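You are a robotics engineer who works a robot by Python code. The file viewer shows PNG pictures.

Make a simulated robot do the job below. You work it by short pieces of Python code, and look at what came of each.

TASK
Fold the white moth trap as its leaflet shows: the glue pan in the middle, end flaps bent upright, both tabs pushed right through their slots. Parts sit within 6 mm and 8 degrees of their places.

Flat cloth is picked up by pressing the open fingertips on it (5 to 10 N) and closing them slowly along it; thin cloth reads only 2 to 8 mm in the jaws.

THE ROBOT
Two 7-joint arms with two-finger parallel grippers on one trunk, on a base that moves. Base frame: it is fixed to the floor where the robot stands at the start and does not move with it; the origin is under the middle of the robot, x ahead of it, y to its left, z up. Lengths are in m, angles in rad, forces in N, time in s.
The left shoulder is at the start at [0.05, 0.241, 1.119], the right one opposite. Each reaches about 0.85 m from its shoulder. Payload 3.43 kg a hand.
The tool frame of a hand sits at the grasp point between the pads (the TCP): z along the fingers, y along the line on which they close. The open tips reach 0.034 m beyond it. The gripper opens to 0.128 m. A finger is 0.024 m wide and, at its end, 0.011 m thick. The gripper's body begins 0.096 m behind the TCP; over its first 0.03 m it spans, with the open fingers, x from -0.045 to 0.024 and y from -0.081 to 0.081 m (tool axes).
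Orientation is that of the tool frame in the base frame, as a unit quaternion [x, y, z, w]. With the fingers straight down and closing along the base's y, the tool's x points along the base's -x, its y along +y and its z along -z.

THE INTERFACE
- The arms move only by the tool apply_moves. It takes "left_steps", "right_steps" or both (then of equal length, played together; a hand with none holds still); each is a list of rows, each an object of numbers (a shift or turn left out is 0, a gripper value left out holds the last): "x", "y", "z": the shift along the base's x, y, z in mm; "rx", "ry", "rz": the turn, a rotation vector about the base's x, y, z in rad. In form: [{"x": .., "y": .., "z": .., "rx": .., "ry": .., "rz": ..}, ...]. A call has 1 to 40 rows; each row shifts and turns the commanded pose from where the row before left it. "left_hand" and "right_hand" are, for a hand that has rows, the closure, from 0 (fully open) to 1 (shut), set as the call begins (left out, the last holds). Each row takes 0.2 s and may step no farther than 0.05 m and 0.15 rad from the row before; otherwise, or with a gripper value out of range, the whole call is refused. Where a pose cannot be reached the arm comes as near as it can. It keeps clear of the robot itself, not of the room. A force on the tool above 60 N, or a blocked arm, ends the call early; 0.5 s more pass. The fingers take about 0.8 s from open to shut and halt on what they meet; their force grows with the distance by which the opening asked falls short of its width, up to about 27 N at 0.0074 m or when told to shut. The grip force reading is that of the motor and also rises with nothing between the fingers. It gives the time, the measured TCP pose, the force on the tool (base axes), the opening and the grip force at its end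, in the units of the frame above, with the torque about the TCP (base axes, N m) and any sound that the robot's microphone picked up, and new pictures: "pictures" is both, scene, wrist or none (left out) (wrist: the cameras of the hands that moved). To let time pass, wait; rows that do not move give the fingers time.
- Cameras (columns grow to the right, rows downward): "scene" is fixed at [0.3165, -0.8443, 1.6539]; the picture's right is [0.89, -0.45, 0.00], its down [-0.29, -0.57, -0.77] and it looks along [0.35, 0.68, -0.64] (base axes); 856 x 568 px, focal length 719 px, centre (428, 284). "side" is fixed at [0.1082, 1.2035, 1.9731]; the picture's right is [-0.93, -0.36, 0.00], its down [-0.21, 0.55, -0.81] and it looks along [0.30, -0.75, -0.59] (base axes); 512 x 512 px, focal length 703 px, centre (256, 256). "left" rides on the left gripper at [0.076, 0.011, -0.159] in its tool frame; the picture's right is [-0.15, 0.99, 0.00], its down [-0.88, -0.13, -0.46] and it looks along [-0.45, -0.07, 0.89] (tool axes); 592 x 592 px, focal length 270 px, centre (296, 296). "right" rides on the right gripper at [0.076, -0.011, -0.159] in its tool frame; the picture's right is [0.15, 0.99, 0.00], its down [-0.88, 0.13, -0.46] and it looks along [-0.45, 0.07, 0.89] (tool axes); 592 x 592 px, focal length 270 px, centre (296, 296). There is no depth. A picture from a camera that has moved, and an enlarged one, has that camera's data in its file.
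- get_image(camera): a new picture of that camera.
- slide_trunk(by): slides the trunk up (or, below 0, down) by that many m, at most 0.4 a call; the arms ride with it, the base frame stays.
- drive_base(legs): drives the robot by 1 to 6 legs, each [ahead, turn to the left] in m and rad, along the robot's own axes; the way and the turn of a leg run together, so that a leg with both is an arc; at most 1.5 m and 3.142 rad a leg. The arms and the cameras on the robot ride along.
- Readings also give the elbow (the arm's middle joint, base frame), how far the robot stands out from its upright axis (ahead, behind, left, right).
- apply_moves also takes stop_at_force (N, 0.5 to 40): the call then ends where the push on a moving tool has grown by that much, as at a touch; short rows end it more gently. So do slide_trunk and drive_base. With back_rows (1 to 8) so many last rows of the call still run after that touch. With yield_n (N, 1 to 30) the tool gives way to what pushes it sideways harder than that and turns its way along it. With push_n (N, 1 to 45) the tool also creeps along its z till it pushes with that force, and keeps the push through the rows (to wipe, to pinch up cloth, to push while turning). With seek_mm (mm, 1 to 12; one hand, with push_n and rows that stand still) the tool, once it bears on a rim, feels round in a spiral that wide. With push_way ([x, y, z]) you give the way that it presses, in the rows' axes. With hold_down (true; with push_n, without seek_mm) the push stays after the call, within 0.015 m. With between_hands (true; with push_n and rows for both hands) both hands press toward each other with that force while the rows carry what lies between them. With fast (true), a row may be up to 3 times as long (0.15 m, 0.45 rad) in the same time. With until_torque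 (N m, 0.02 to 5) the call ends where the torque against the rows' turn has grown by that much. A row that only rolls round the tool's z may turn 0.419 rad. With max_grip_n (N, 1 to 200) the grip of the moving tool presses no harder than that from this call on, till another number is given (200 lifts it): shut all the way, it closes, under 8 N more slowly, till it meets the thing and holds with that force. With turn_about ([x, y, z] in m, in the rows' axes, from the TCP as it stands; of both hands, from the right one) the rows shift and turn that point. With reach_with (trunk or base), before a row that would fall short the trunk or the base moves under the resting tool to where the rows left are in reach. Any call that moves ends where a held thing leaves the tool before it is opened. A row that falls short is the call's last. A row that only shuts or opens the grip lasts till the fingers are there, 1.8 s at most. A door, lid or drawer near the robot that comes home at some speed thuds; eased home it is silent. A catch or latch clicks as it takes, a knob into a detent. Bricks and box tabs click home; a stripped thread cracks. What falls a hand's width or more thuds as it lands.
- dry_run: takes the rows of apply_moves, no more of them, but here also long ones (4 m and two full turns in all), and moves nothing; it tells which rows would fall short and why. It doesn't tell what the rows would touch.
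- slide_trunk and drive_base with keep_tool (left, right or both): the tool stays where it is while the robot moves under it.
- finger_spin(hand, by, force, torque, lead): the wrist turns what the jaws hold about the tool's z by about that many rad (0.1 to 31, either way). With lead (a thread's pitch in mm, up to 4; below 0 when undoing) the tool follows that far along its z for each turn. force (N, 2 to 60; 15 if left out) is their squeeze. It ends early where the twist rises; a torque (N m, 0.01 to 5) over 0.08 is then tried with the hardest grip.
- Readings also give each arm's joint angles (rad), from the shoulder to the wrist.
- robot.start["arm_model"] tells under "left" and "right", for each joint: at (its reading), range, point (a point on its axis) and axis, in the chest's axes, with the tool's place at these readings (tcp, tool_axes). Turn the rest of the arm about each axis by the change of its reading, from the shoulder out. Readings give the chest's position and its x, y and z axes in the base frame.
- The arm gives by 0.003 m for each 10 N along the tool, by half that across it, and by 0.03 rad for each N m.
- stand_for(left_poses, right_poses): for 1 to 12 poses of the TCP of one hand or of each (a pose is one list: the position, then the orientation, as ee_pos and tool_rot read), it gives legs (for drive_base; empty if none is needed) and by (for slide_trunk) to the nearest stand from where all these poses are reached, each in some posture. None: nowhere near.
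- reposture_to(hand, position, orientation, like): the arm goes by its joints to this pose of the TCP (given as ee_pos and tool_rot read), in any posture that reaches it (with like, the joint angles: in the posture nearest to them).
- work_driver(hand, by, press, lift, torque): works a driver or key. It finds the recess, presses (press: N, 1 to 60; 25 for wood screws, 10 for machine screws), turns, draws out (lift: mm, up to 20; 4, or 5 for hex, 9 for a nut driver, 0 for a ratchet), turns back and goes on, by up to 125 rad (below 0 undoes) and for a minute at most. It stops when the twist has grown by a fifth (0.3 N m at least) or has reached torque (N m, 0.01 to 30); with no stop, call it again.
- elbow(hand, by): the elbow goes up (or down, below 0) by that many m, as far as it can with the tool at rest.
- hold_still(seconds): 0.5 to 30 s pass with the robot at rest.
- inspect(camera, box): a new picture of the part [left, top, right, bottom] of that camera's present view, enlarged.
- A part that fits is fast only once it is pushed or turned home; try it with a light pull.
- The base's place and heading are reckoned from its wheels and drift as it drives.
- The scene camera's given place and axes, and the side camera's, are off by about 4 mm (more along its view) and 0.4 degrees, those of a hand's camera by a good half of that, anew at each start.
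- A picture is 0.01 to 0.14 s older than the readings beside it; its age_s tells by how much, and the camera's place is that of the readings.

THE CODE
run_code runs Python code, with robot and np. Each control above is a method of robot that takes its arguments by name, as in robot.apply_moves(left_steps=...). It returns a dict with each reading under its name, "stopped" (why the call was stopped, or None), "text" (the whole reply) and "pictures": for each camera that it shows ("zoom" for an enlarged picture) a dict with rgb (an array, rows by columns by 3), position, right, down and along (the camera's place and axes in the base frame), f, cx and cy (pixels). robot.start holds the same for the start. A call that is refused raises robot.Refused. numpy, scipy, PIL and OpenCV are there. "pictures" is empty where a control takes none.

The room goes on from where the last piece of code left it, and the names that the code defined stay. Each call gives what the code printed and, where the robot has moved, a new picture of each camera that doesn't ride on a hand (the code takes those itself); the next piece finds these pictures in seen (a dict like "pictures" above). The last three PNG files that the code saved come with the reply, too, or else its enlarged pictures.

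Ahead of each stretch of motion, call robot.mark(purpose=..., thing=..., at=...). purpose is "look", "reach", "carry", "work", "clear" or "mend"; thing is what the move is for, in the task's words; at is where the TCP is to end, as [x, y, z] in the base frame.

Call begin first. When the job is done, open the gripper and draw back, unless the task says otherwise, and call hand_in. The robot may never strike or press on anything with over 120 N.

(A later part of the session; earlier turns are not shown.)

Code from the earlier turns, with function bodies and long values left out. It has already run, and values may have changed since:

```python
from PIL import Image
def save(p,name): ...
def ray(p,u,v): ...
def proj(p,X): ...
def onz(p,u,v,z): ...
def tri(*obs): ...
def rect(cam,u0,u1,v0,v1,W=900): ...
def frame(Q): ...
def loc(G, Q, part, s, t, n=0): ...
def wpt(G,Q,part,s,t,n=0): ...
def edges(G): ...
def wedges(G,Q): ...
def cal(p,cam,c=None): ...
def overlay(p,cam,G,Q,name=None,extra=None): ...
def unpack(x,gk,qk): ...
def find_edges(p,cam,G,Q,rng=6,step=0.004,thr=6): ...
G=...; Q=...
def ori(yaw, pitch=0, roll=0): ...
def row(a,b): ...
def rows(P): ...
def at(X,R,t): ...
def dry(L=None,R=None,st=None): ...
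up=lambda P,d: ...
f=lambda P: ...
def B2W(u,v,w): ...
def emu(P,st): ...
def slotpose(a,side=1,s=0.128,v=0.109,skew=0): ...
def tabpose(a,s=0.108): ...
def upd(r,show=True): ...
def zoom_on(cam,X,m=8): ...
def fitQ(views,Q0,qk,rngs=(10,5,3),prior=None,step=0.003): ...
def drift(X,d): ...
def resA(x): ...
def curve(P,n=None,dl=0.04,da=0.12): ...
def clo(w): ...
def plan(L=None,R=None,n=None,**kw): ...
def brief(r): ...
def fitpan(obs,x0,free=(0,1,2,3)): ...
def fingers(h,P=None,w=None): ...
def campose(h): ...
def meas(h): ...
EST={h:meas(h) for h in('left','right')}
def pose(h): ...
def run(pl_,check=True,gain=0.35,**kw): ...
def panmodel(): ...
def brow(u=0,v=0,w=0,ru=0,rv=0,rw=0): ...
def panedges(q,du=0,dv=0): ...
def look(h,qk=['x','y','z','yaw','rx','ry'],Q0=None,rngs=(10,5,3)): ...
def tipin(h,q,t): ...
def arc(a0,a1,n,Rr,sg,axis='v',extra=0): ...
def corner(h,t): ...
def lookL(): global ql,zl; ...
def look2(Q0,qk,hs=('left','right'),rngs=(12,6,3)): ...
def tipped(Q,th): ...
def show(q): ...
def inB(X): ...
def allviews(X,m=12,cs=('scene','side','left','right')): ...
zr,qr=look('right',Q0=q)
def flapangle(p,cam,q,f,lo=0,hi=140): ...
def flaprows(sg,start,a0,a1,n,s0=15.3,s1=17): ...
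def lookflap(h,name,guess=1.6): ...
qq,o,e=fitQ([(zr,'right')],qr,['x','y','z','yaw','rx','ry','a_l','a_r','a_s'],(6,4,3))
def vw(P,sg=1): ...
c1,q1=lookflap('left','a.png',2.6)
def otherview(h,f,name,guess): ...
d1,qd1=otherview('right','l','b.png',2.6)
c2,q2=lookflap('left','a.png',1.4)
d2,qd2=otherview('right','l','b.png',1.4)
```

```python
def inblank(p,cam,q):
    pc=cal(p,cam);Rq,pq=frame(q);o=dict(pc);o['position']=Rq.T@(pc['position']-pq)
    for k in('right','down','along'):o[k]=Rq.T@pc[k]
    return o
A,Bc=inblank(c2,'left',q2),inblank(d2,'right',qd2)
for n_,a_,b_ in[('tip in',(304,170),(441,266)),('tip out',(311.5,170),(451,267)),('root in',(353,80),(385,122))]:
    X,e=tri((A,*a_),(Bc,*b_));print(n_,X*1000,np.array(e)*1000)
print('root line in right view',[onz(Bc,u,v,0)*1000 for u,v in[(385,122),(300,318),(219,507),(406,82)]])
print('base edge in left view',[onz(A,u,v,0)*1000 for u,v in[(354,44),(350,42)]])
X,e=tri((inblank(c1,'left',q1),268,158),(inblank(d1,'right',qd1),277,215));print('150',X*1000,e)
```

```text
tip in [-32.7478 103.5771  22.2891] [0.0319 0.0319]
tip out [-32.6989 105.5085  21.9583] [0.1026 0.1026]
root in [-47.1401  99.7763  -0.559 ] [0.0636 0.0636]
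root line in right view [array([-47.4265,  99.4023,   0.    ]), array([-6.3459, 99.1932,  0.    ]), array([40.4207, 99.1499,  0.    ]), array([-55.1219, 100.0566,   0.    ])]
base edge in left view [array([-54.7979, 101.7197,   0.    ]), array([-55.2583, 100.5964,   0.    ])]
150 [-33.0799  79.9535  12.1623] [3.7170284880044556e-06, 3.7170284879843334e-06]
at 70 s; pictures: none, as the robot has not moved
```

```python
def loc(G,Q,part,s,t,n=0):
    if part=='b': return np.array([s,t,n])
    a=Q['a_'+part]; c,si=np.cos(a),np.sin(a);n=n+0.001
    h=s*c-n*si; w=s*si+n*c-0.001
    if part=='s': return np.array([-G['B']/2-h,t,w])
    if part=='t': return np.array([G['B']/2+h,t,w])
    if part=='l': return np.array([t,G['W']/2+h,w])
    if part=='r': return np.array([t,-G['W']/2-h,w])
r=run({'left_steps':vw([(9,15),(2,17.5),(-5.5,17),(-12,16.5),(-17,16.3),(-20.5,15),(-22.3,12.7)])+[brow()]*8},check=False)
d1,qd1=otherview('right','l','c.png',2.75);print(flapangle(d1,'right',qd1,'l',140,172))
r=run({'left_steps':vw([(-22.3,12.7),(-18,17),(-11,19),(-4,19.5),(3,18.5),(8,17)])+[brow()]},check=False)
c2,q2=lookflap('left','a.png',1.5)
```

```text
stopped: None t 72.8
left [0.5305, 0.2241, 0.8889] F [-1.0, 0.6, 1.1] T [0.05, 0.07, 0.02] w 0.0341 0.6
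right [0.494, 0.113, 0.8752] F [-0.3, -3.0, 15.7] T [-0.03, 0.07, 0.04] w 0.0332 0.1
  left_mean force [-0.92, 1.6, 0.96]
  right_mean force [-0.26, -3.27, 16.37]
  right_still pressing with 16
  left joints allow a turn about the tool's z of [3.491, -2.618]
  left meas-plan mm [-0.5  1.2 -1.7] [ 0.003  0.002 -0.001]
right {'x': 0.5383, 'y': 0.1345, 'z': 0.8438, 'yaw': 0.098, 'rx': -0.0005, 'ry': -0.0038, 'a_s': 0.0, 'a_t': 0.0, 'a_l': 2.75, 'a_r': 0.0} 0.23 234
right [(172.75, 3.19), (160.5, 3.03), (164.75, 2.25)]
[(160.5, 3.03), (164.75, 2.25), (149.75, 1.9)]
stopped: None t 74.2
left [0.5263, 0.2549, 0.8942] F [-1.2, 0.1, 0.9] T [0.02, -0.01, -0.01] w 0.0341 0.1
right [0.494, 0.1131, 0.8752] F [0.5, -2.7, 16.2] T [-0.01, 0.09, -0.02] w 0.0332 0.1
  right_still pressing with 16
  left joints allow a turn about the tool's z of [3.316, -2.793]
  left meas-plan mm [-0.8  1.4 -0.3] [-0.001 -0.001  0.   ]
left {'x': 0.5387, 'y': 0.1344, 'z': 0.8428, 'yaw': 0.0975, 'rx': -0.0011, 'ry': -0.0024, 'a_s': 0.0, 'a_t': 0.0, 'a_l': 1.5, 'a_r': 0.0} 0.2 213
[(88.5, 5.59), (84.5, 4.72), (56.75, 3.0)] [ -0.7359 109.0141  15.6016]
at 74 s; pictures: scene, side, c.png, a.png
```

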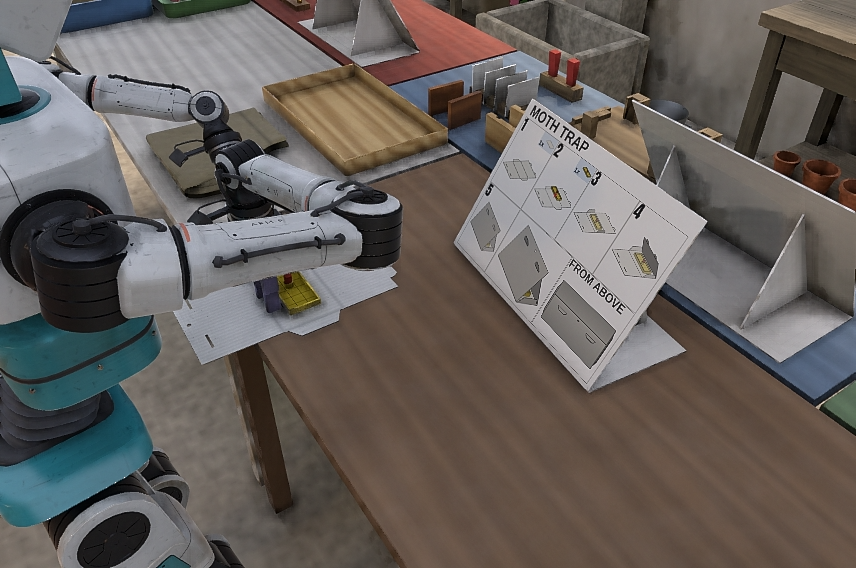

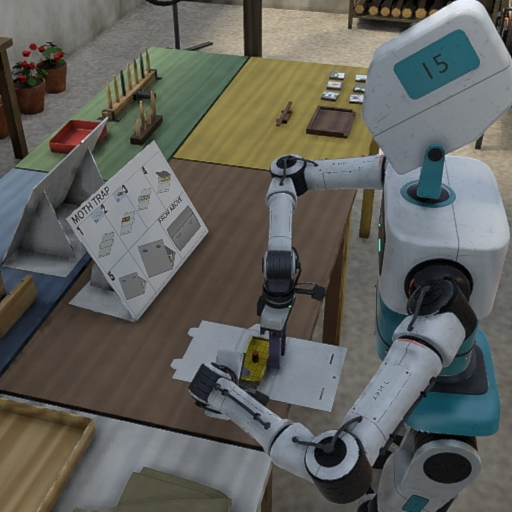

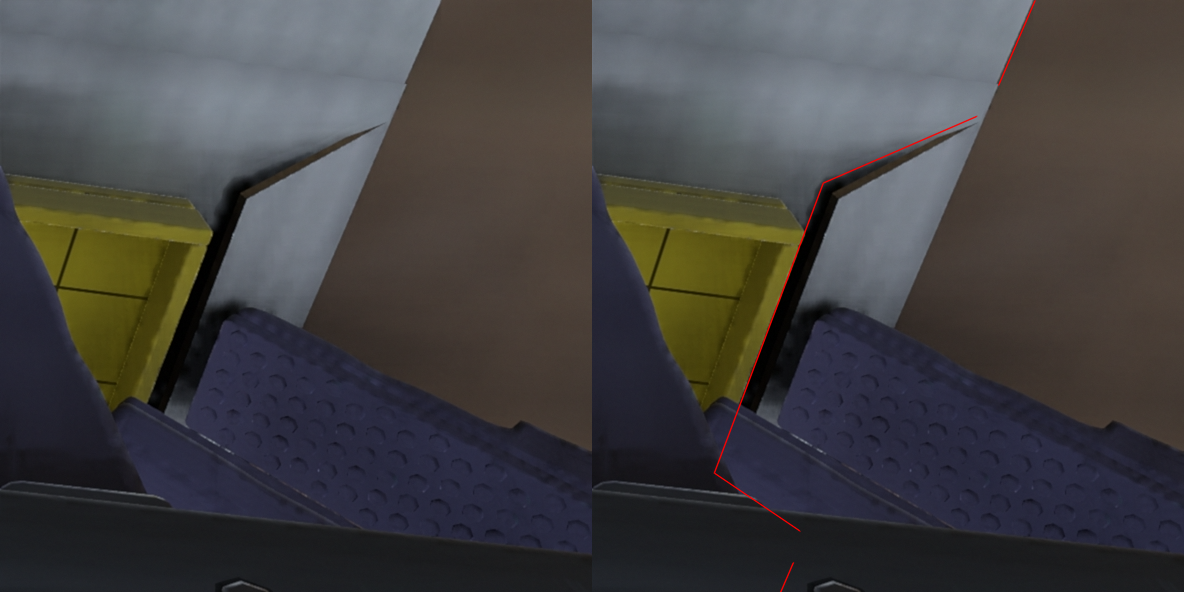

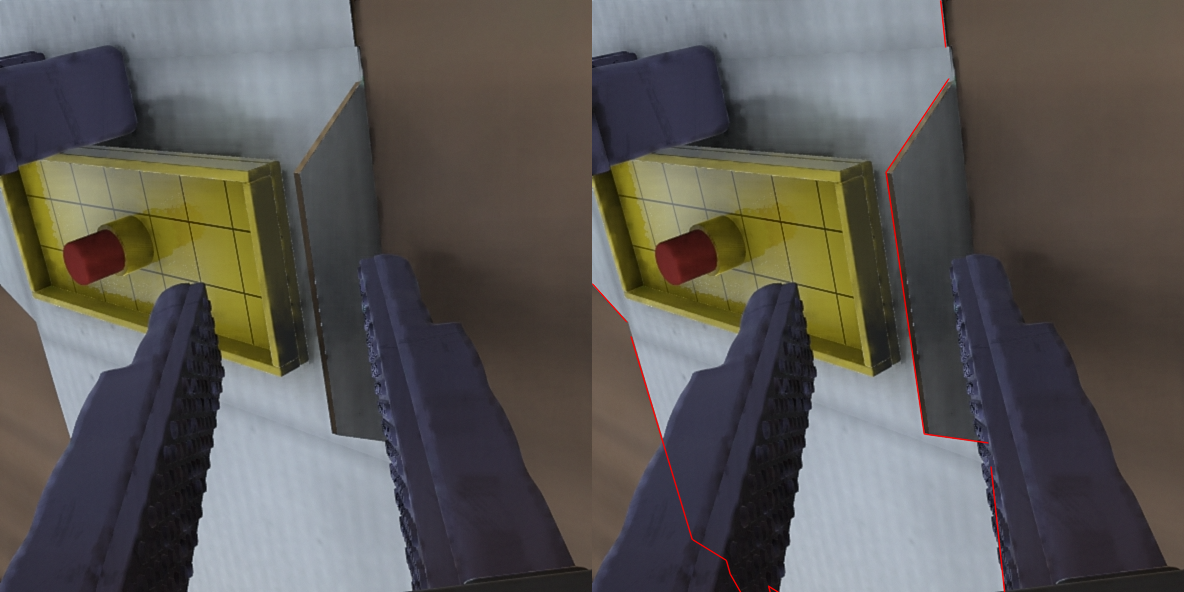

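```python
Q.update(x=0.5385,y=0.1343,yaw=0.098,z=0.8427,a_l=np.radians(88));YB=np.degrees(Q['yaw']);C=B2W(0,0,0)
p,R=meas('right');EST['right']=(p+[0,0.0006,-0.0035],R)
Ls=at(B2W(-0.15,0.06,0),ori(YB,-18),[-0.012,0,0.034])
Ru=at(B2W(0,-0.131,0.0078),ori(YB,0,45),[0,-0.017,0.034])
robot.mark(purpose='reach',thing='right end flap',at=Ru[0].tolist())
pL,RL=pose('left');pR,RR=pose('right')
pl_=plan(L=[(pL+[-0.003,0.008,0.024],ori(YB,0,-40)),(B2W(-0.085,0.095,0.068),ori(YB,-10,-16)),up(Ls,0.006)],
         R=[(pR+[0,-0.002,0.024],RR),at(B2W(-0.018,-0.11,0.024),ori(YB,0,30),[0,-0.017,0.034]),Ru],n=12)
r=run(pl_)
zl,ql=look('left');zr,qr=look('right');print(tipin('left',ql,[-0.012,0,.034]),tipin('right',qr,[0,-.017,.034]))
```

```text
stopped: None t 77.8
left [0.3829, 0.1791, 0.8855] F [0.4, -0.9, -0.6] T [-0.01, 0.01, 0.01] w 0.0341 0.1
right [0.5545, -0.0095, 0.8832] F [-0.4, 0.4, 0.7] T [0.01, 0.02, 0.01] w 0.0336 0.0
  left joints allow a turn about the tool's z of [4.363, -1.571]
  right joints allow a turn about the tool's z of [5.411, -0.524]
  left meas-plan mm [-0.1 -0.2  0.2] [0.007 0.    0.   ]
  right meas-plan mm [ 1.6 -2.5 -2.8] [ 0.004  0.003 -0.001]
left {'x': 0.5391, 'y': 0.1334, 'z': 0.8418, 'yaw': 0.099, 'rx': 0.0015, 'ry': -0.0007, 'a_s': 0.0, 'a_t': 0.0, 'a_l': 1.5359, 'a_r': 0.0} 0.01 157
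right {'x': 0.538, 'y': 0.1326, 'z': 0.8433, 'yaw': 0.0978, 'rx': 0.0005, 'ry': 0.0007, 'a_s': 0.0, 'a_t': 0.0, 'a_l': 1.5359, 'a_r': 0.0} 0.08 163
[-150.4925   61.1332    7.1917] [   1.9811 -131.8722    4.5171]
at 78 s; pictures: scene, side, 345_zoom.png, 347_zoom.png
```

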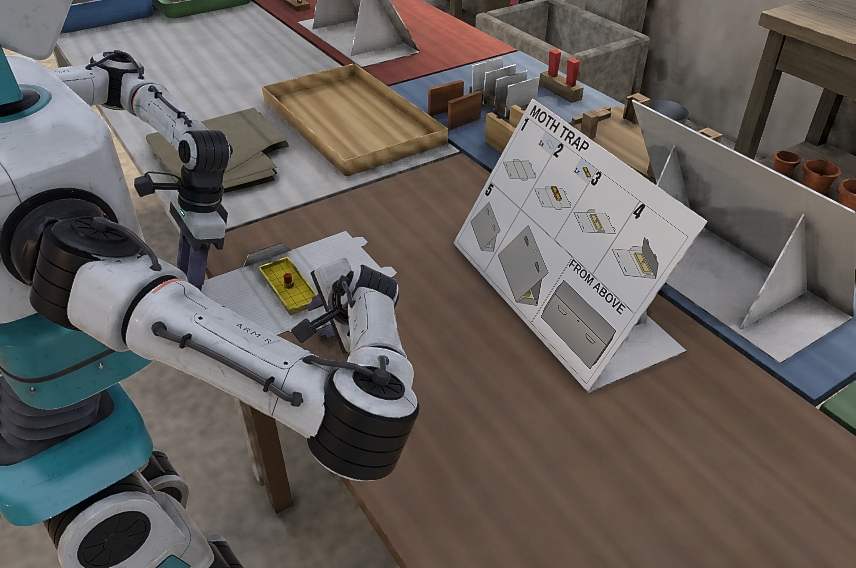

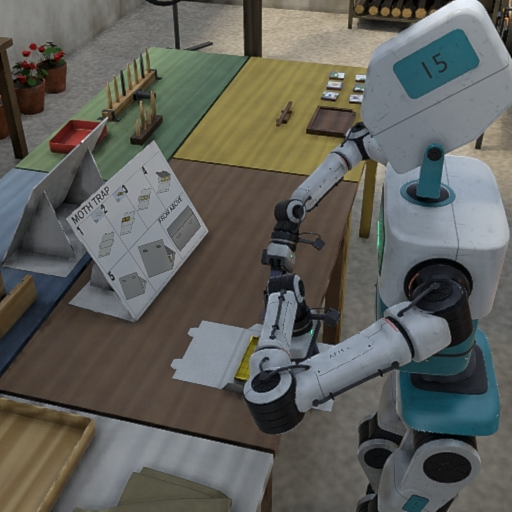

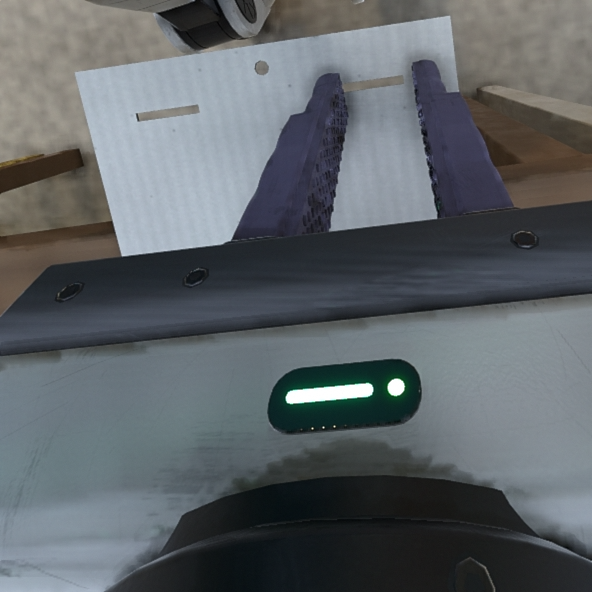

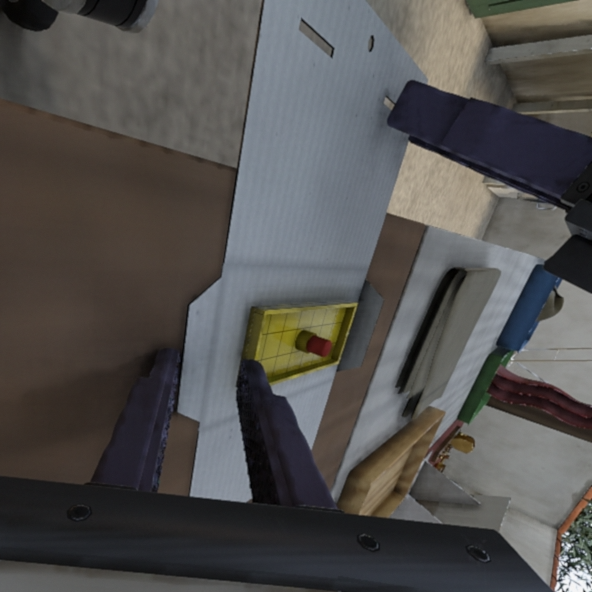

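```python
Q.update(y=0.1335);C=B2W(0,0,0);EST['right']=(EST['right'][0]+[0.0007,-0.001,-0.0013],EST['right'][1])
robot.mark(purpose='work',thing='overhang of the moth trap, to tip the flaps up',at=up(Ls,-0.011)[0].tolist())
r=run({'left_steps':[brow(w=-4)]*2+[brow(w=-2.5,u=0.25)]*4,'right_steps':[brow(-0.5,0.3,0.8)]*3+[brow()]*3},check=False)
zr,qr=look('right',['x','y','z','yaw','rx','ry','a_s'],dict(tipped(Q,11),a_s=-0.048),(12,8,5,3));print(show(qr))
Rq,pq=frame(qr);print(tipin('right',qr,[0.012,-.017,.034]),tipin('right',qr,[-0.012,.017,.034]),tipin('right',Q,[0,-.017,.034]))
overlay(zr,'right',G,qr,'a.png',panedges(qr));
```

```text
stopped: None t 79.3
left [0.3836, 0.1784, 0.8679] F [-0.2, 0.0, 2.2] T [-0.03, -0.03, 0.01] w 0.0341 0.0
right [0.5535, -0.0098, 0.8859] F [-0.2, -0.1, 0.5] T [0.01, 0.01, 0.0] w 0.0336 0.0
  left joints allow a turn about the tool's z of [4.363, -1.571]
  right joints allow a turn about the tool's z of [5.934, -0.698]
  left meas-plan mm [-0.6 -1.   1.6] [ 0.     0.002 -0.001]
  right meas-plan mm [ 1.4 -0.9 -1.5] [ 0.002  0.002 -0.001]
right {'x': 0.5372, 'y': 0.1326, 'z': 0.8616, 'yaw': 0.0978, 'rx': 0.0027, 'ry': -0.1653, 'a_s': -0.0513, 'a_t': 0.0, 'a_l': 1.5359, 'a_r': 0.0} 0.2 114
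{'x': 0.5372, 'y': 0.1326, 'z': 0.8616, 'yaw': 5.6, 'rx': 0.2, 'ry': -9.5, 'a_s': -2.9, 'a_t': 0.0, 'a_l': 88.0, 'a_r': 0.0}
[ -11.5827 -131.3417  -10.3147] [  16.1504 -107.3711    9.3902] [   0.8822 -132.1375    6.4358]
at 79 s; pictures: scene, side, a.png
```

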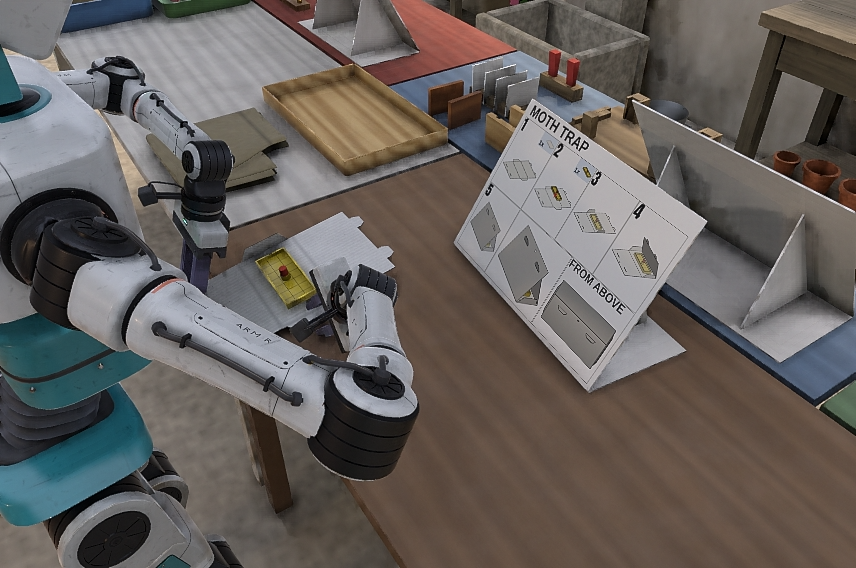

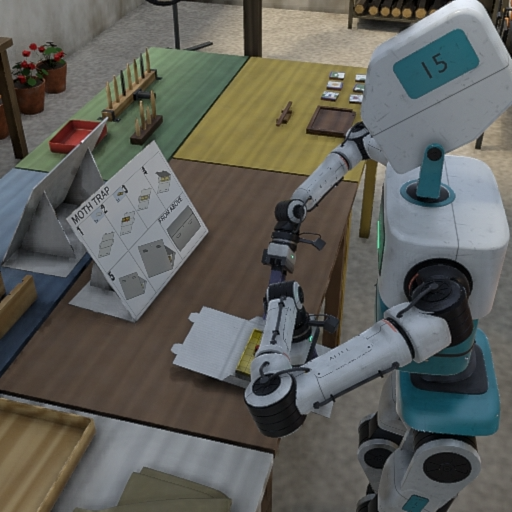

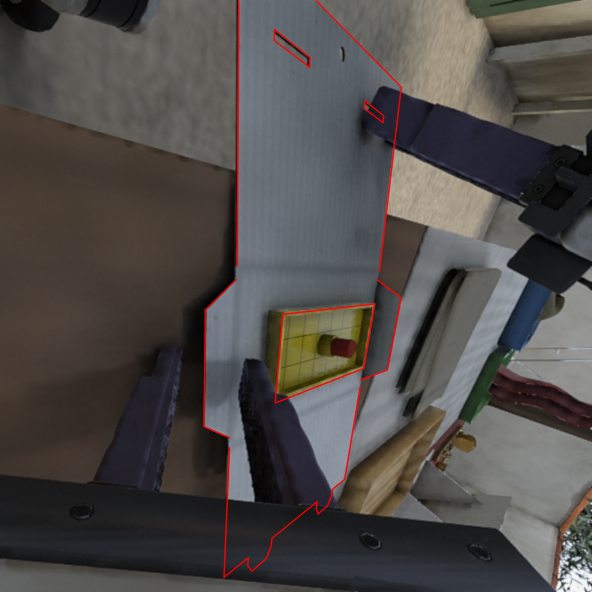

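```python
robot.mark(purpose='reach',thing='right end flap',at=(pose('right')[0]+[-0.002,0.016,0]).tolist())
r=run({'right_steps':[brow(0,3),brow(-0.5,5),brow(-0.5,5),brow(0,3)]},check=False)
Lh=at(B2W(-0.047,0.02,0),ori(YB),[0,0,0.034])
robot.mark(purpose='reach',thing='middle panel of the moth trap',at=Lh[0].tolist())
p,R=pose('left')
P1=[(p+[0,0,0.003*i],R) for i in range(5)]
P2=curve([P1[-1],(p+[0.008,0,0.027],R),up(Lh,0.015)],n=8)
r=run({'left_steps':rows(P1+P2[1:])})
zl,ql=look('left',['x','y','z','yaw','rx','ry','a_s'],dict(Q,z=Q['z']+0.009,rx=-0.06,a_s=-0.028));print(tipin('left',ql,[0,-.017,.034]),tipin('left',Q,[0,-.017,.034]))
overlay(zl,'left',G,ql,'a.png',panedges(ql))
c=zoom_on('right',[B2W(a_,b_,0.02) for a_ in(-.07,.07) for b_ in(.08,-.15)]);save(c,'c.png');print(tipin('right',Q,[0,-.017,.034]))
```

```text
stopped: None t 80.4
left [0.3834, 0.1783, 0.8681] F [-0.1, 0.0, 1.1] T [-0.01, -0.02, -0.02] w 0.0341 0.0
right [0.5495, 0.0065, 0.8851] F [-0.6, -0.5, 0.9] T [0.0, 0.0, 0.01] w 0.0336 0.1
  right joints allow a turn about the tool's z of [5.236, -0.698]
  right meas-plan mm [-0.5 -0.2 -1.3] [-0.001  0.002  0.002]
stopped: None t 83.8
left [0.4882, 0.1494, 0.8887] F [1.5, 0.1, 0.4] T [-0.02, -0.02, 0.0] w 0.0341 0.0
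right [0.5496, 0.0068, 0.8855] F [0.0, 0.2, -0.3] T [0.01, 0.0, 0.04] w 0.0336 0.2
  left joints allow a turn about the tool's z of [4.363, -1.571]
  left meas-plan mm [-1.7  0.6 -2.2] [-0.004  0.004  0.   ]
left {'x': 0.5384, 'y': 0.1354, 'z': 0.8512, 'yaw': 0.0998, 'rx': -0.067, 'ry': -0.0218, 'a_s': 0.008, 'a_t': 0.0, 'a_l': 1.5359, 'a_r': 0.0} 0.21 224
[-48.778    1.4319   5.5088] [-48.7944   3.5925  12.828 ]
[  -1.1859 -115.6276    6.4223]
at 84 s; pictures: scene, side, a.png, c.png
```

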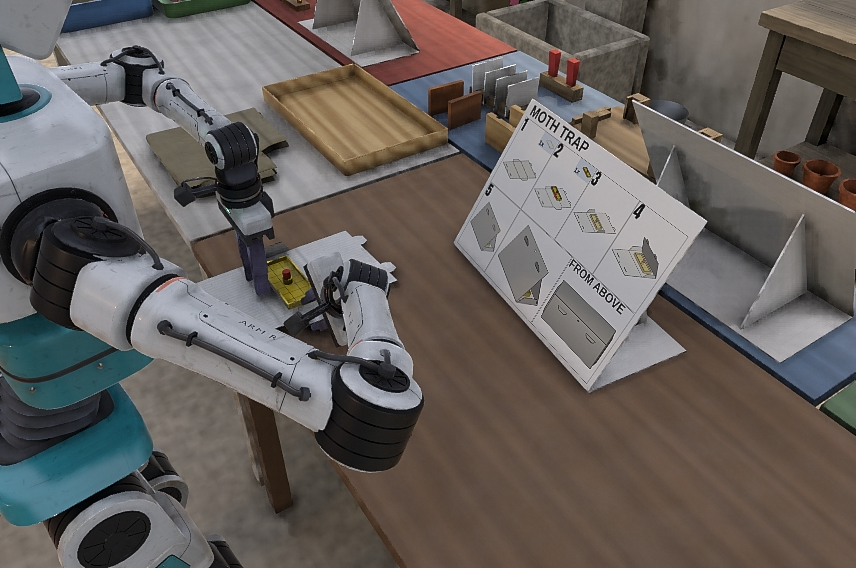

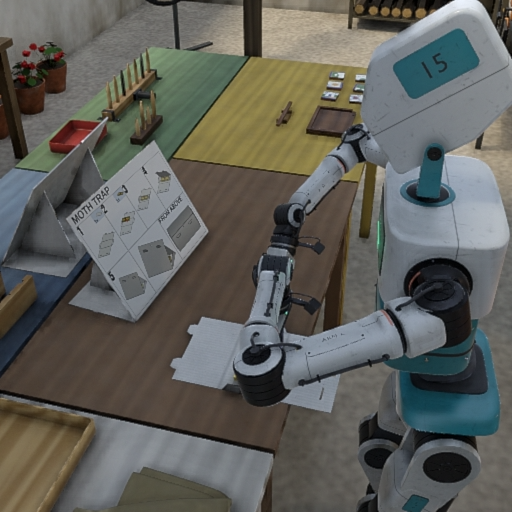

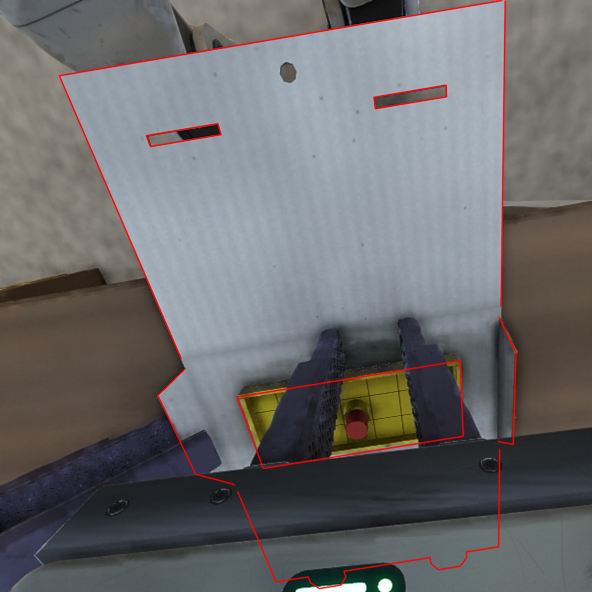

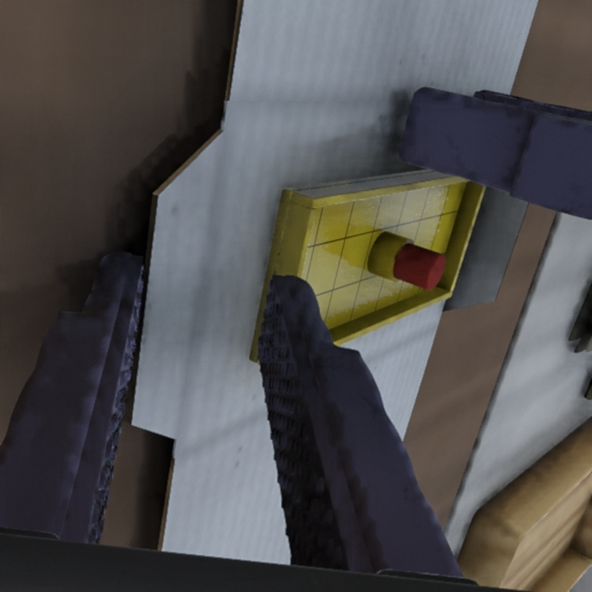

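```python
robot.mark(purpose='work',thing='right end flap',at=at(B2W(0,-0.078,0.013),Ru[1],[0,-0.017,0.034])[0].tolist())
r=run({'left_steps':[brow(1,0,-3),brow(0.7,0,-2.5),brow(w=-2),brow(w=-2),brow(w=-2),brow(w=-1.5)],'right_steps':[brow(),brow()]+[brow(v=1.2,w=0.25)]*4},check=False)
LC=EST['left']
r=run({'left_steps':[brow()]*4},check=False,push_n=14,hold_down=True)
c1,q1=lookflap('right','a.png',0.7)
t=tipin('right',q1,[0,-.017,.034]);st_=(-t[1]-100,t[2])
assert 9<st_[0]<16 and 5<st_[1]<10 and q1['a_r']>0.5
r=run({'right_steps':vw([st_,(11,12),(7,15.5),(1,17.5),(-5.5,17),(-12,16.5),(-17,16.3),(-21,15.3)],-1)+[brow()]*2},check=False)
d1,qd1=otherview('left','r','b.png',2.6);print(flapangle(d1,'left',qd1,'r',135,168))
zr,qr=look('right',Q0=dict(q1,a_r=2.6));print(tipin('right',qr,[0,-.017,.034]))
```

```text
stopped: None t 85.5
left [0.4909, 0.1502, 0.8784] F [0.0, 1.8, 2.3] T [-0.02, 0.0, 0.0] w 0.034 0.1
right [0.5497, 0.0125, 0.8859] F [1.7, -2.0, -0.9] T [-0.06, -0.03, 0.04] w 0.0344 1.7
  left joints allow a turn about the tool's z of [4.363, -1.745]
  right joints allow a turn about the tool's z of [5.236, -0.698]
  left meas-plan mm [-0.6  0.4  1.1] [-0.001  0.003  0.   ]
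  right meas-plan mm [-0.2  0.2 -0.7] [-0.004 -0.002 -0.002]
stopped: None t 86.6
left [0.4909, 0.1489, 0.8758] F [-1.3, 2.5, 14.3] T [0.06, 0.06, 0.02] w 0.0344 0.4
right [0.548, 0.0126, 0.8857] F [-0.5, -1.4, -0.6] T [-0.01, -0.02, -0.02] w 0.034 0.2
  left_mean force [-1.57, 1.38, 8.32]
  left_still pressing with 14
  right_mean force [0.4, -0.8, -1.86]
  left joints allow a turn about the tool's z of [4.363, -1.745]
  left meas-plan mm [-0.2 -0.5 -1.5] [ 0.002 -0.     0.   ]
right {'x': 0.5387, 'y': 0.1356, 'z': 0.8432, 'yaw': 0.0932, 'rx': -0.0005, 'ry': 0.0018, 'a_s': 0.0, 'a_t': 0.0, 'a_l': 1.5359, 'a_r': 0.7} 0.24 179
[(38.75, 4.75), (34.25, 3.25), (45.0, 2.39)] [  -2.744  -112.4631    6.4295]
stopped: None t 88.5
left [0.491, 0.1489, 0.8758] F [-2.6, 2.1, 14.4] T [0.07, 0.08, -0.02] w 0.0344 0.6
right [0.5445, 0.0454, 0.896] F [1.9, -1.9, 1.2] T [-0.09, -0.05, -0.04] w 0.0334 0.5
  left_mean force [-1.4, 2.35, 13.77]
  left_still pressing with 14
  right_mean force [0.46, -1.93, 1.25]
  right joints allow a turn about the tool's z of [5.061, -0.873]
  right meas-plan mm [-1.8  0.6  0.6] [-0.005 -0.003 -0.002]
left {'x': 0.5383, 'y': 0.1368, 'z': 0.8436, 'yaw': 0.0962, 'rx': -0.0011, 'ry': 0.004, 'a_s': 0.0, 'a_t': 0.0, 'a_l': 1.5359, 'a_r': 2.6} 0.06 184
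left [(138.75, 2.64), (176.75, 2.44), (134.25, 2.31)]
[(138.75, 2.64), (160.0, 1.93), (157.0, 1.82)]
right {'x': 0.5385, 'y': 0.1372, 'z': 0.8438, 'yaw': 0.0963, 'rx': -0.0044, 'ry': 0.0034, 'a_s': 0.0, 'a_t': 0.0, 'a_l': 1.5359, 'a_r': 2.6} 0.19 164
[ -3.0358 -80.5519  15.6186]
at 89 s; pictures: scene, side, a.png, b.png
```

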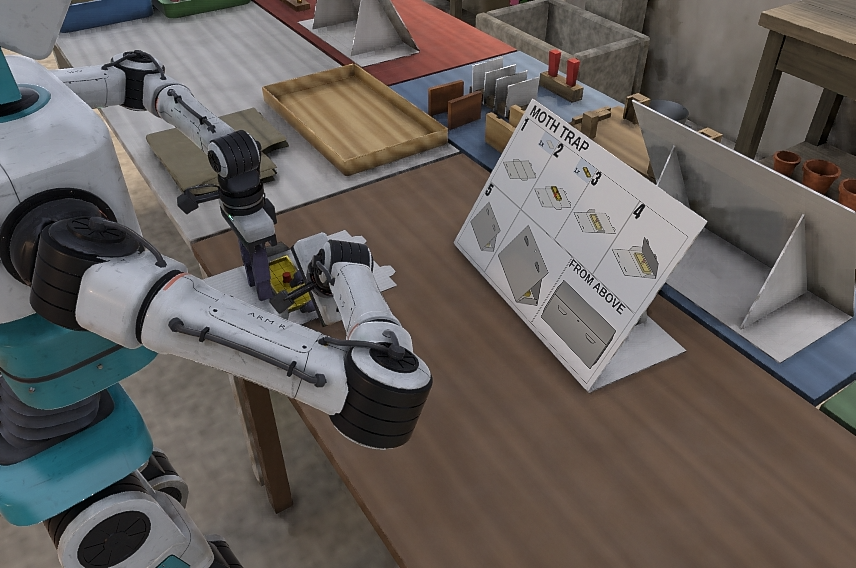

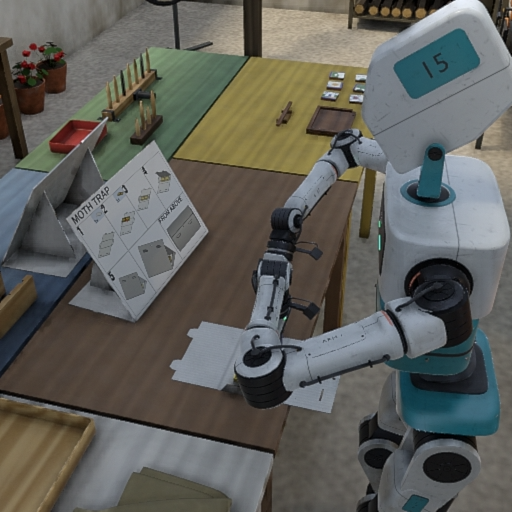

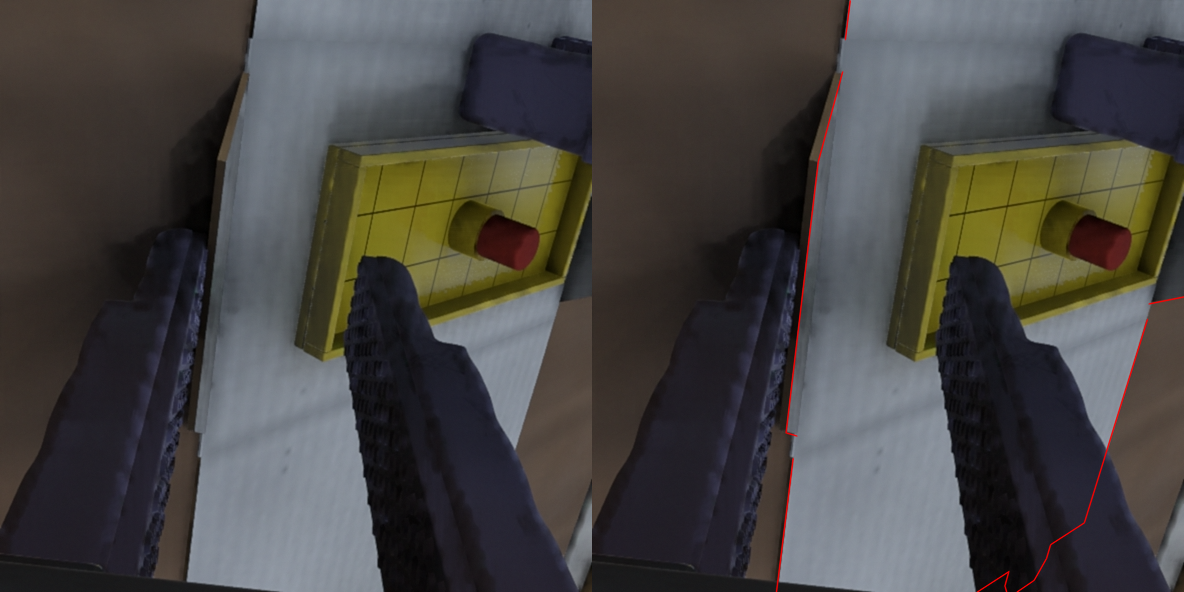

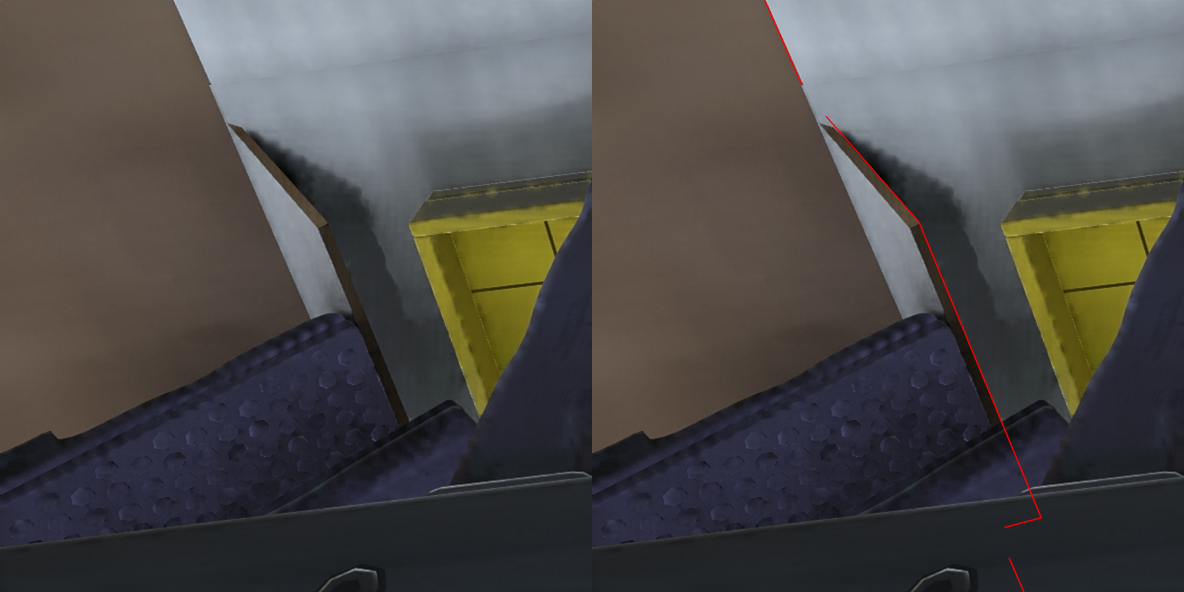

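```python
Q.update(x=0.5385,y=0.1368,yaw=0.0962)
r=run({'right_steps':[brow(v=1.2,w=-1.8),brow(v=0.9,w=-2.2),brow(),brow()]},check=False)
d1,qd1=otherview('left','r','b.png',2.7);fa=flapangle(d1,'left',qd1,'r',140,170);print(fa)
Bc=inblank(d1,'left',qd1)
for a_ in(150,154,158,162,166):print(a_,proj(Bc,loc(G,dict(a_r=np.radians(a_)),'r',0.0238,-0.033,-0.002)))
save(d1,'b.png')
```

```text
stopped: None t 89.4
left [0.491, 0.1489, 0.8758] F [-1.7, 1.8, 13.3] T [0.09, 0.08, -0.01] w 0.0344 0.1
right [0.5444, 0.0479, 0.8922] F [1.6, -1.7, 1.5] T [-0.02, -0.05, 0.0] w 0.0333 0.0
  left_mean force [-1.86, 2.37, 14.12]
  left_still pressing with 14
  right_mean force [1.1, -1.18, 1.3]
  right joints allow a turn about the tool's z of [5.061, -0.873]
  right meas-plan mm [-1.4  0.2  0.8] [0.001 0.001 0.002]
left {'x': 0.5383, 'y': 0.1366, 'z': 0.8442, 'yaw': 0.0955, 'rx': 0.0011, 'ry': 0.0004, 'a_s': 0.0, 'a_t': 0.0, 'a_l': 1.5359, 'a_r': 2.7} 0.22 195
left [(178.75, 2.65), (150.25, 2.55), (155.0, 2.53)]
[(150.25, 2.55), (155.0, 2.53), (168.75, 2.42)]
150 [320.1929 215.2846]
154 [328.3224 210.5214]
158 [335.9113 205.7327]
162 [342.9271 200.9455]
166 [349.3418 196.1861]
at 89 s; pictures: scene, side, b.png
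```

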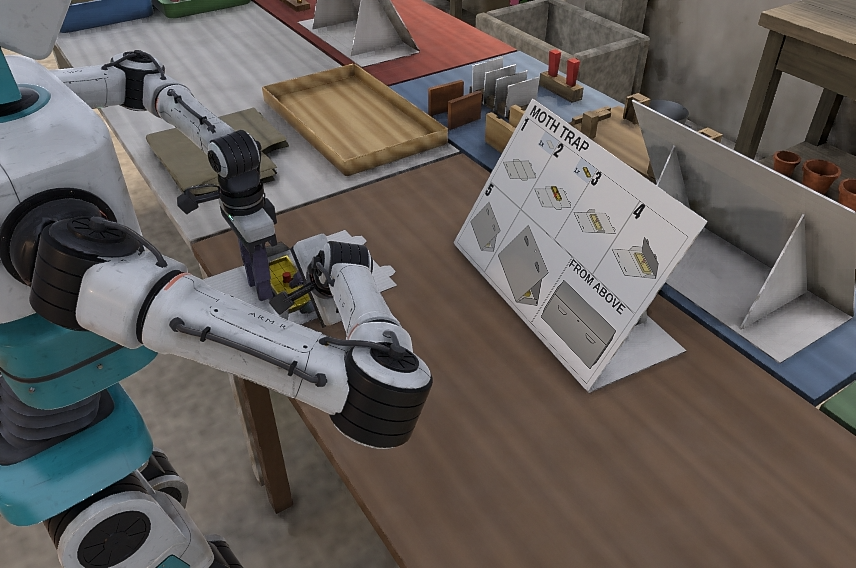

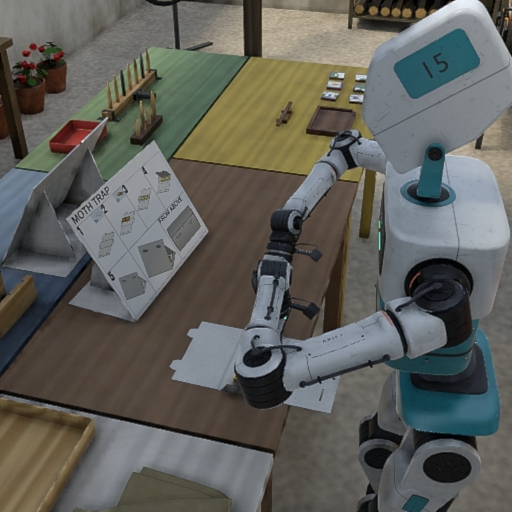

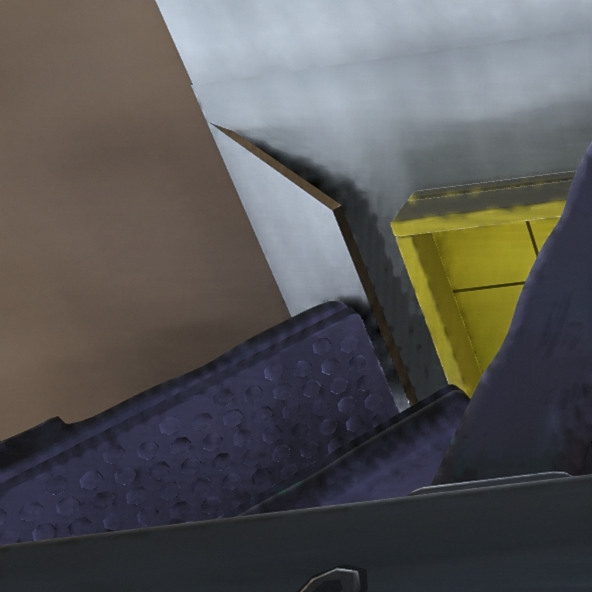

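```python
r=run({'right_steps':[brow(v=0.5,w=-1.65)]+[brow()]*7},check=False)
d1,qd1=otherview('left','r','b.png',2.8);print(flapangle(d1,'left',qd1,'r',150,170));save(d1,'b.png')
r=run({'right_steps':vw([(-22,10.5),(-18.5,15),(-11,18.5),(-4,19.5),(3,18.5),(8,17)],-1)+[brow()]},check=False)
c2,q2=lookflap('right','a.png',1.5)
```

```text
stopped: None t 91.1
left [0.491, 0.1488, 0.8758] F [-2.0, 2.8, 13.8] T [0.06, 0.11, 0.02] w 0.0344 0.1
right [0.5456, 0.0475, 0.8917] F [-0.1, 0.4, 2.0] T [0.0, -0.05, -0.02] w 0.0333 0.1
  left_mean force [-1.9, 2.51, 13.65]
  left_still pressing with 14
  right_mean force [0.66, -0.53, 1.37]
  right joints allow a turn about the tool's z of [5.061, -0.873]
  right meas-plan mm [ 0.6 -0.   1.1] [ 0.001 -0.001  0.001]
left {'x': 0.5383, 'y': 0.1366, 'z': 0.8441, 'yaw': 0.0958, 'rx': 0.0003, 'ry': 0.001, 'a_s': 0.0, 'a_t': 0.0, 'a_l': 1.5359, 'a_r': 2.8} 0.17 194
left [(160.0, 3.04), (155.75, 2.84), (178.5, 2.68)]
[(160.0, 3.04), (155.75, 2.84), (168.75, 2.44)]
stopped: None t 92.8
left [0.491, 0.1488, 0.8759] F [-1.6, 2.6, 13.6] T [0.06, 0.09, 0.03] w 0.0344 0.7
right [0.5473, 0.0185, 0.8978] F [-0.4, 0.5, 0.7] T [0.02, 0.0, -0.01] w 0.0337 0.0
  left_still pressing with 14
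  right joints allow a turn about the tool's z of [5.061, -0.873]
  right meas-plan mm [-0.1  0.  -0.2] [ 0.     0.    -0.001]
right {'x': 0.5393, 'y': 0.1362, 'z': 0.842, 'yaw': 0.0959, 'rx': -0.0029, 'ry': 0.0016, 'a_s': 0.0, 'a_t': 0.0, 'a_l': 1.5359, 'a_r': 1.5} 0.11 181
[(85.5, 4.6), (81.25, 2.93), (99.25, 2.37)] [  -2.9691 -107.0886   18.4552]
at 93 s; pictures: scene, side, b.png, a.png
```

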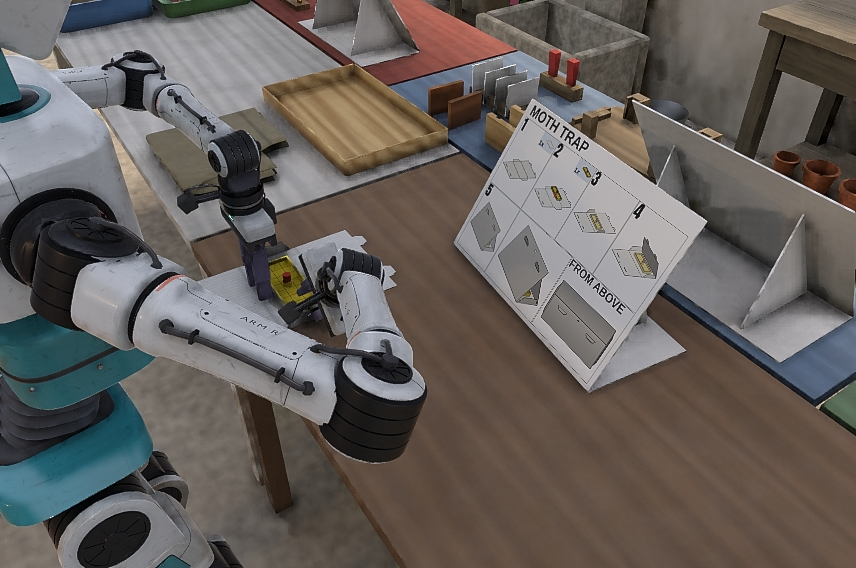

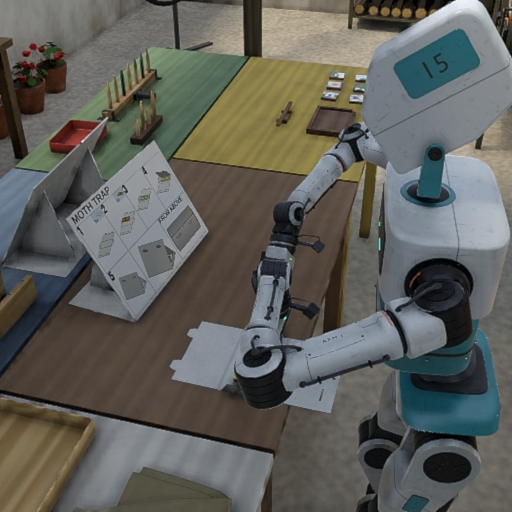

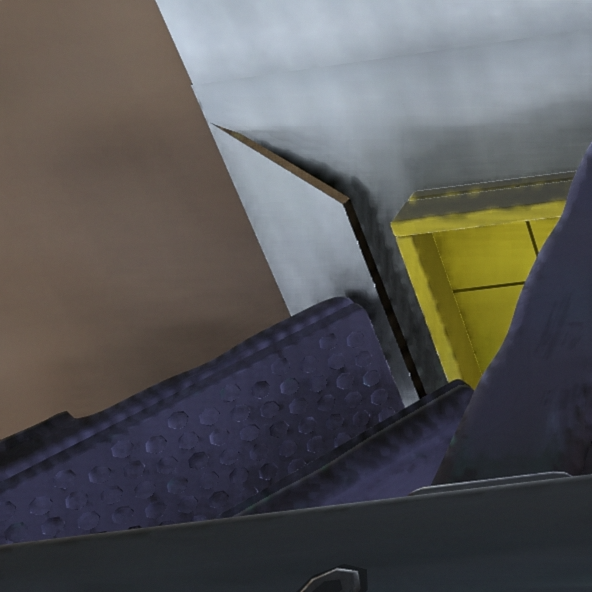

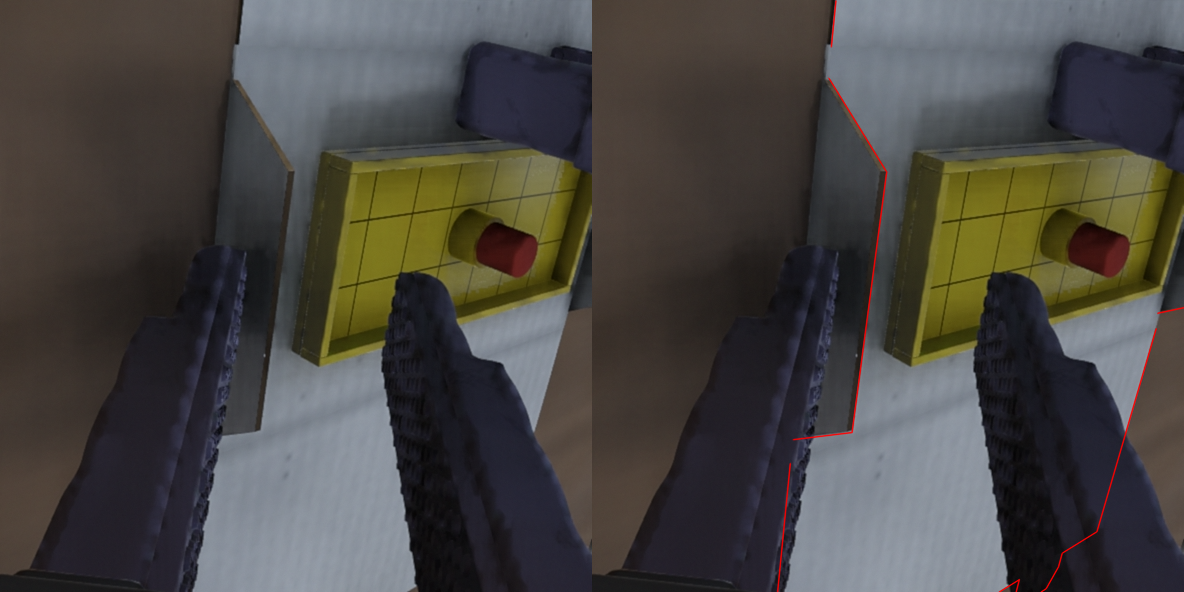

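```python
Q.update(a_r=np.radians(85.5),x=0.5386,y=0.1365,yaw=0.0958);YB=np.degrees(Q['yaw'])
z,q=look('left');c=zoom_on('left',[B2W(a_,b_,0.01) for a_ in(-.06,.05) for b_ in(.06,.12)]);print(flapangle(c,'left',q,'l',70,110))
Image.fromarray(np.hstack([c['rgb'],overlay(c,'left',G,q)])).save('a.png')
RS=ori(YB,0,45)
def stick(u,v,w,R=None): return at(B2W(u,v,w),R or RS,[0.012,0,0.034])
Ls=at(B2W(-0.15,0.04,0),ori(YB,-18),[-0.012,0,0.034]);Lh=at(B2W(-0.046,0.03,0),ori(YB),[0,0,0.034])
dry(L=[up(Ls,0.01),up(Ls,-0.012),Lh,Lh,Lh,Lh],R=[stick(0.13,-0.115,0.016),stick(0.13,-0.085,0.02),stick(0.13,-0.085,0.02),stick(0.1,-0.07,0.05),stick(0.056,-0.06,0.075),stick(0.012,-0.05,0.06)])
s0=slotpose(0);pre=slotpose(0,v=0.15)
LL=[up(Lh,0.03),(B2W(-0.11,0.12,0.08),ori(YB,0,-40)),up(pre,0.02),pre,s0,slotpose(30),slotpose(60),slotpose(90),slotpose(122)]
dry(L=LL,R=[stick(0.012,-0.05,0.06)]*len(LL))
```

```text
left {'x': 0.5384, 'y': 0.1368, 'z': 0.8437, 'yaw': 0.0963, 'rx': -0.0016, 'ry': 0.0037, 'a_s': 0.0, 'a_t': 0.0, 'a_l': 1.5359, 'a_r': 1.4923} 0.03 184
[(88.75, 3.1), (108.75, 2.52), (84.0, 2.05)]
every row is in reach
every row is in reach
at 93 s; pictures: scene, side, a.png
```

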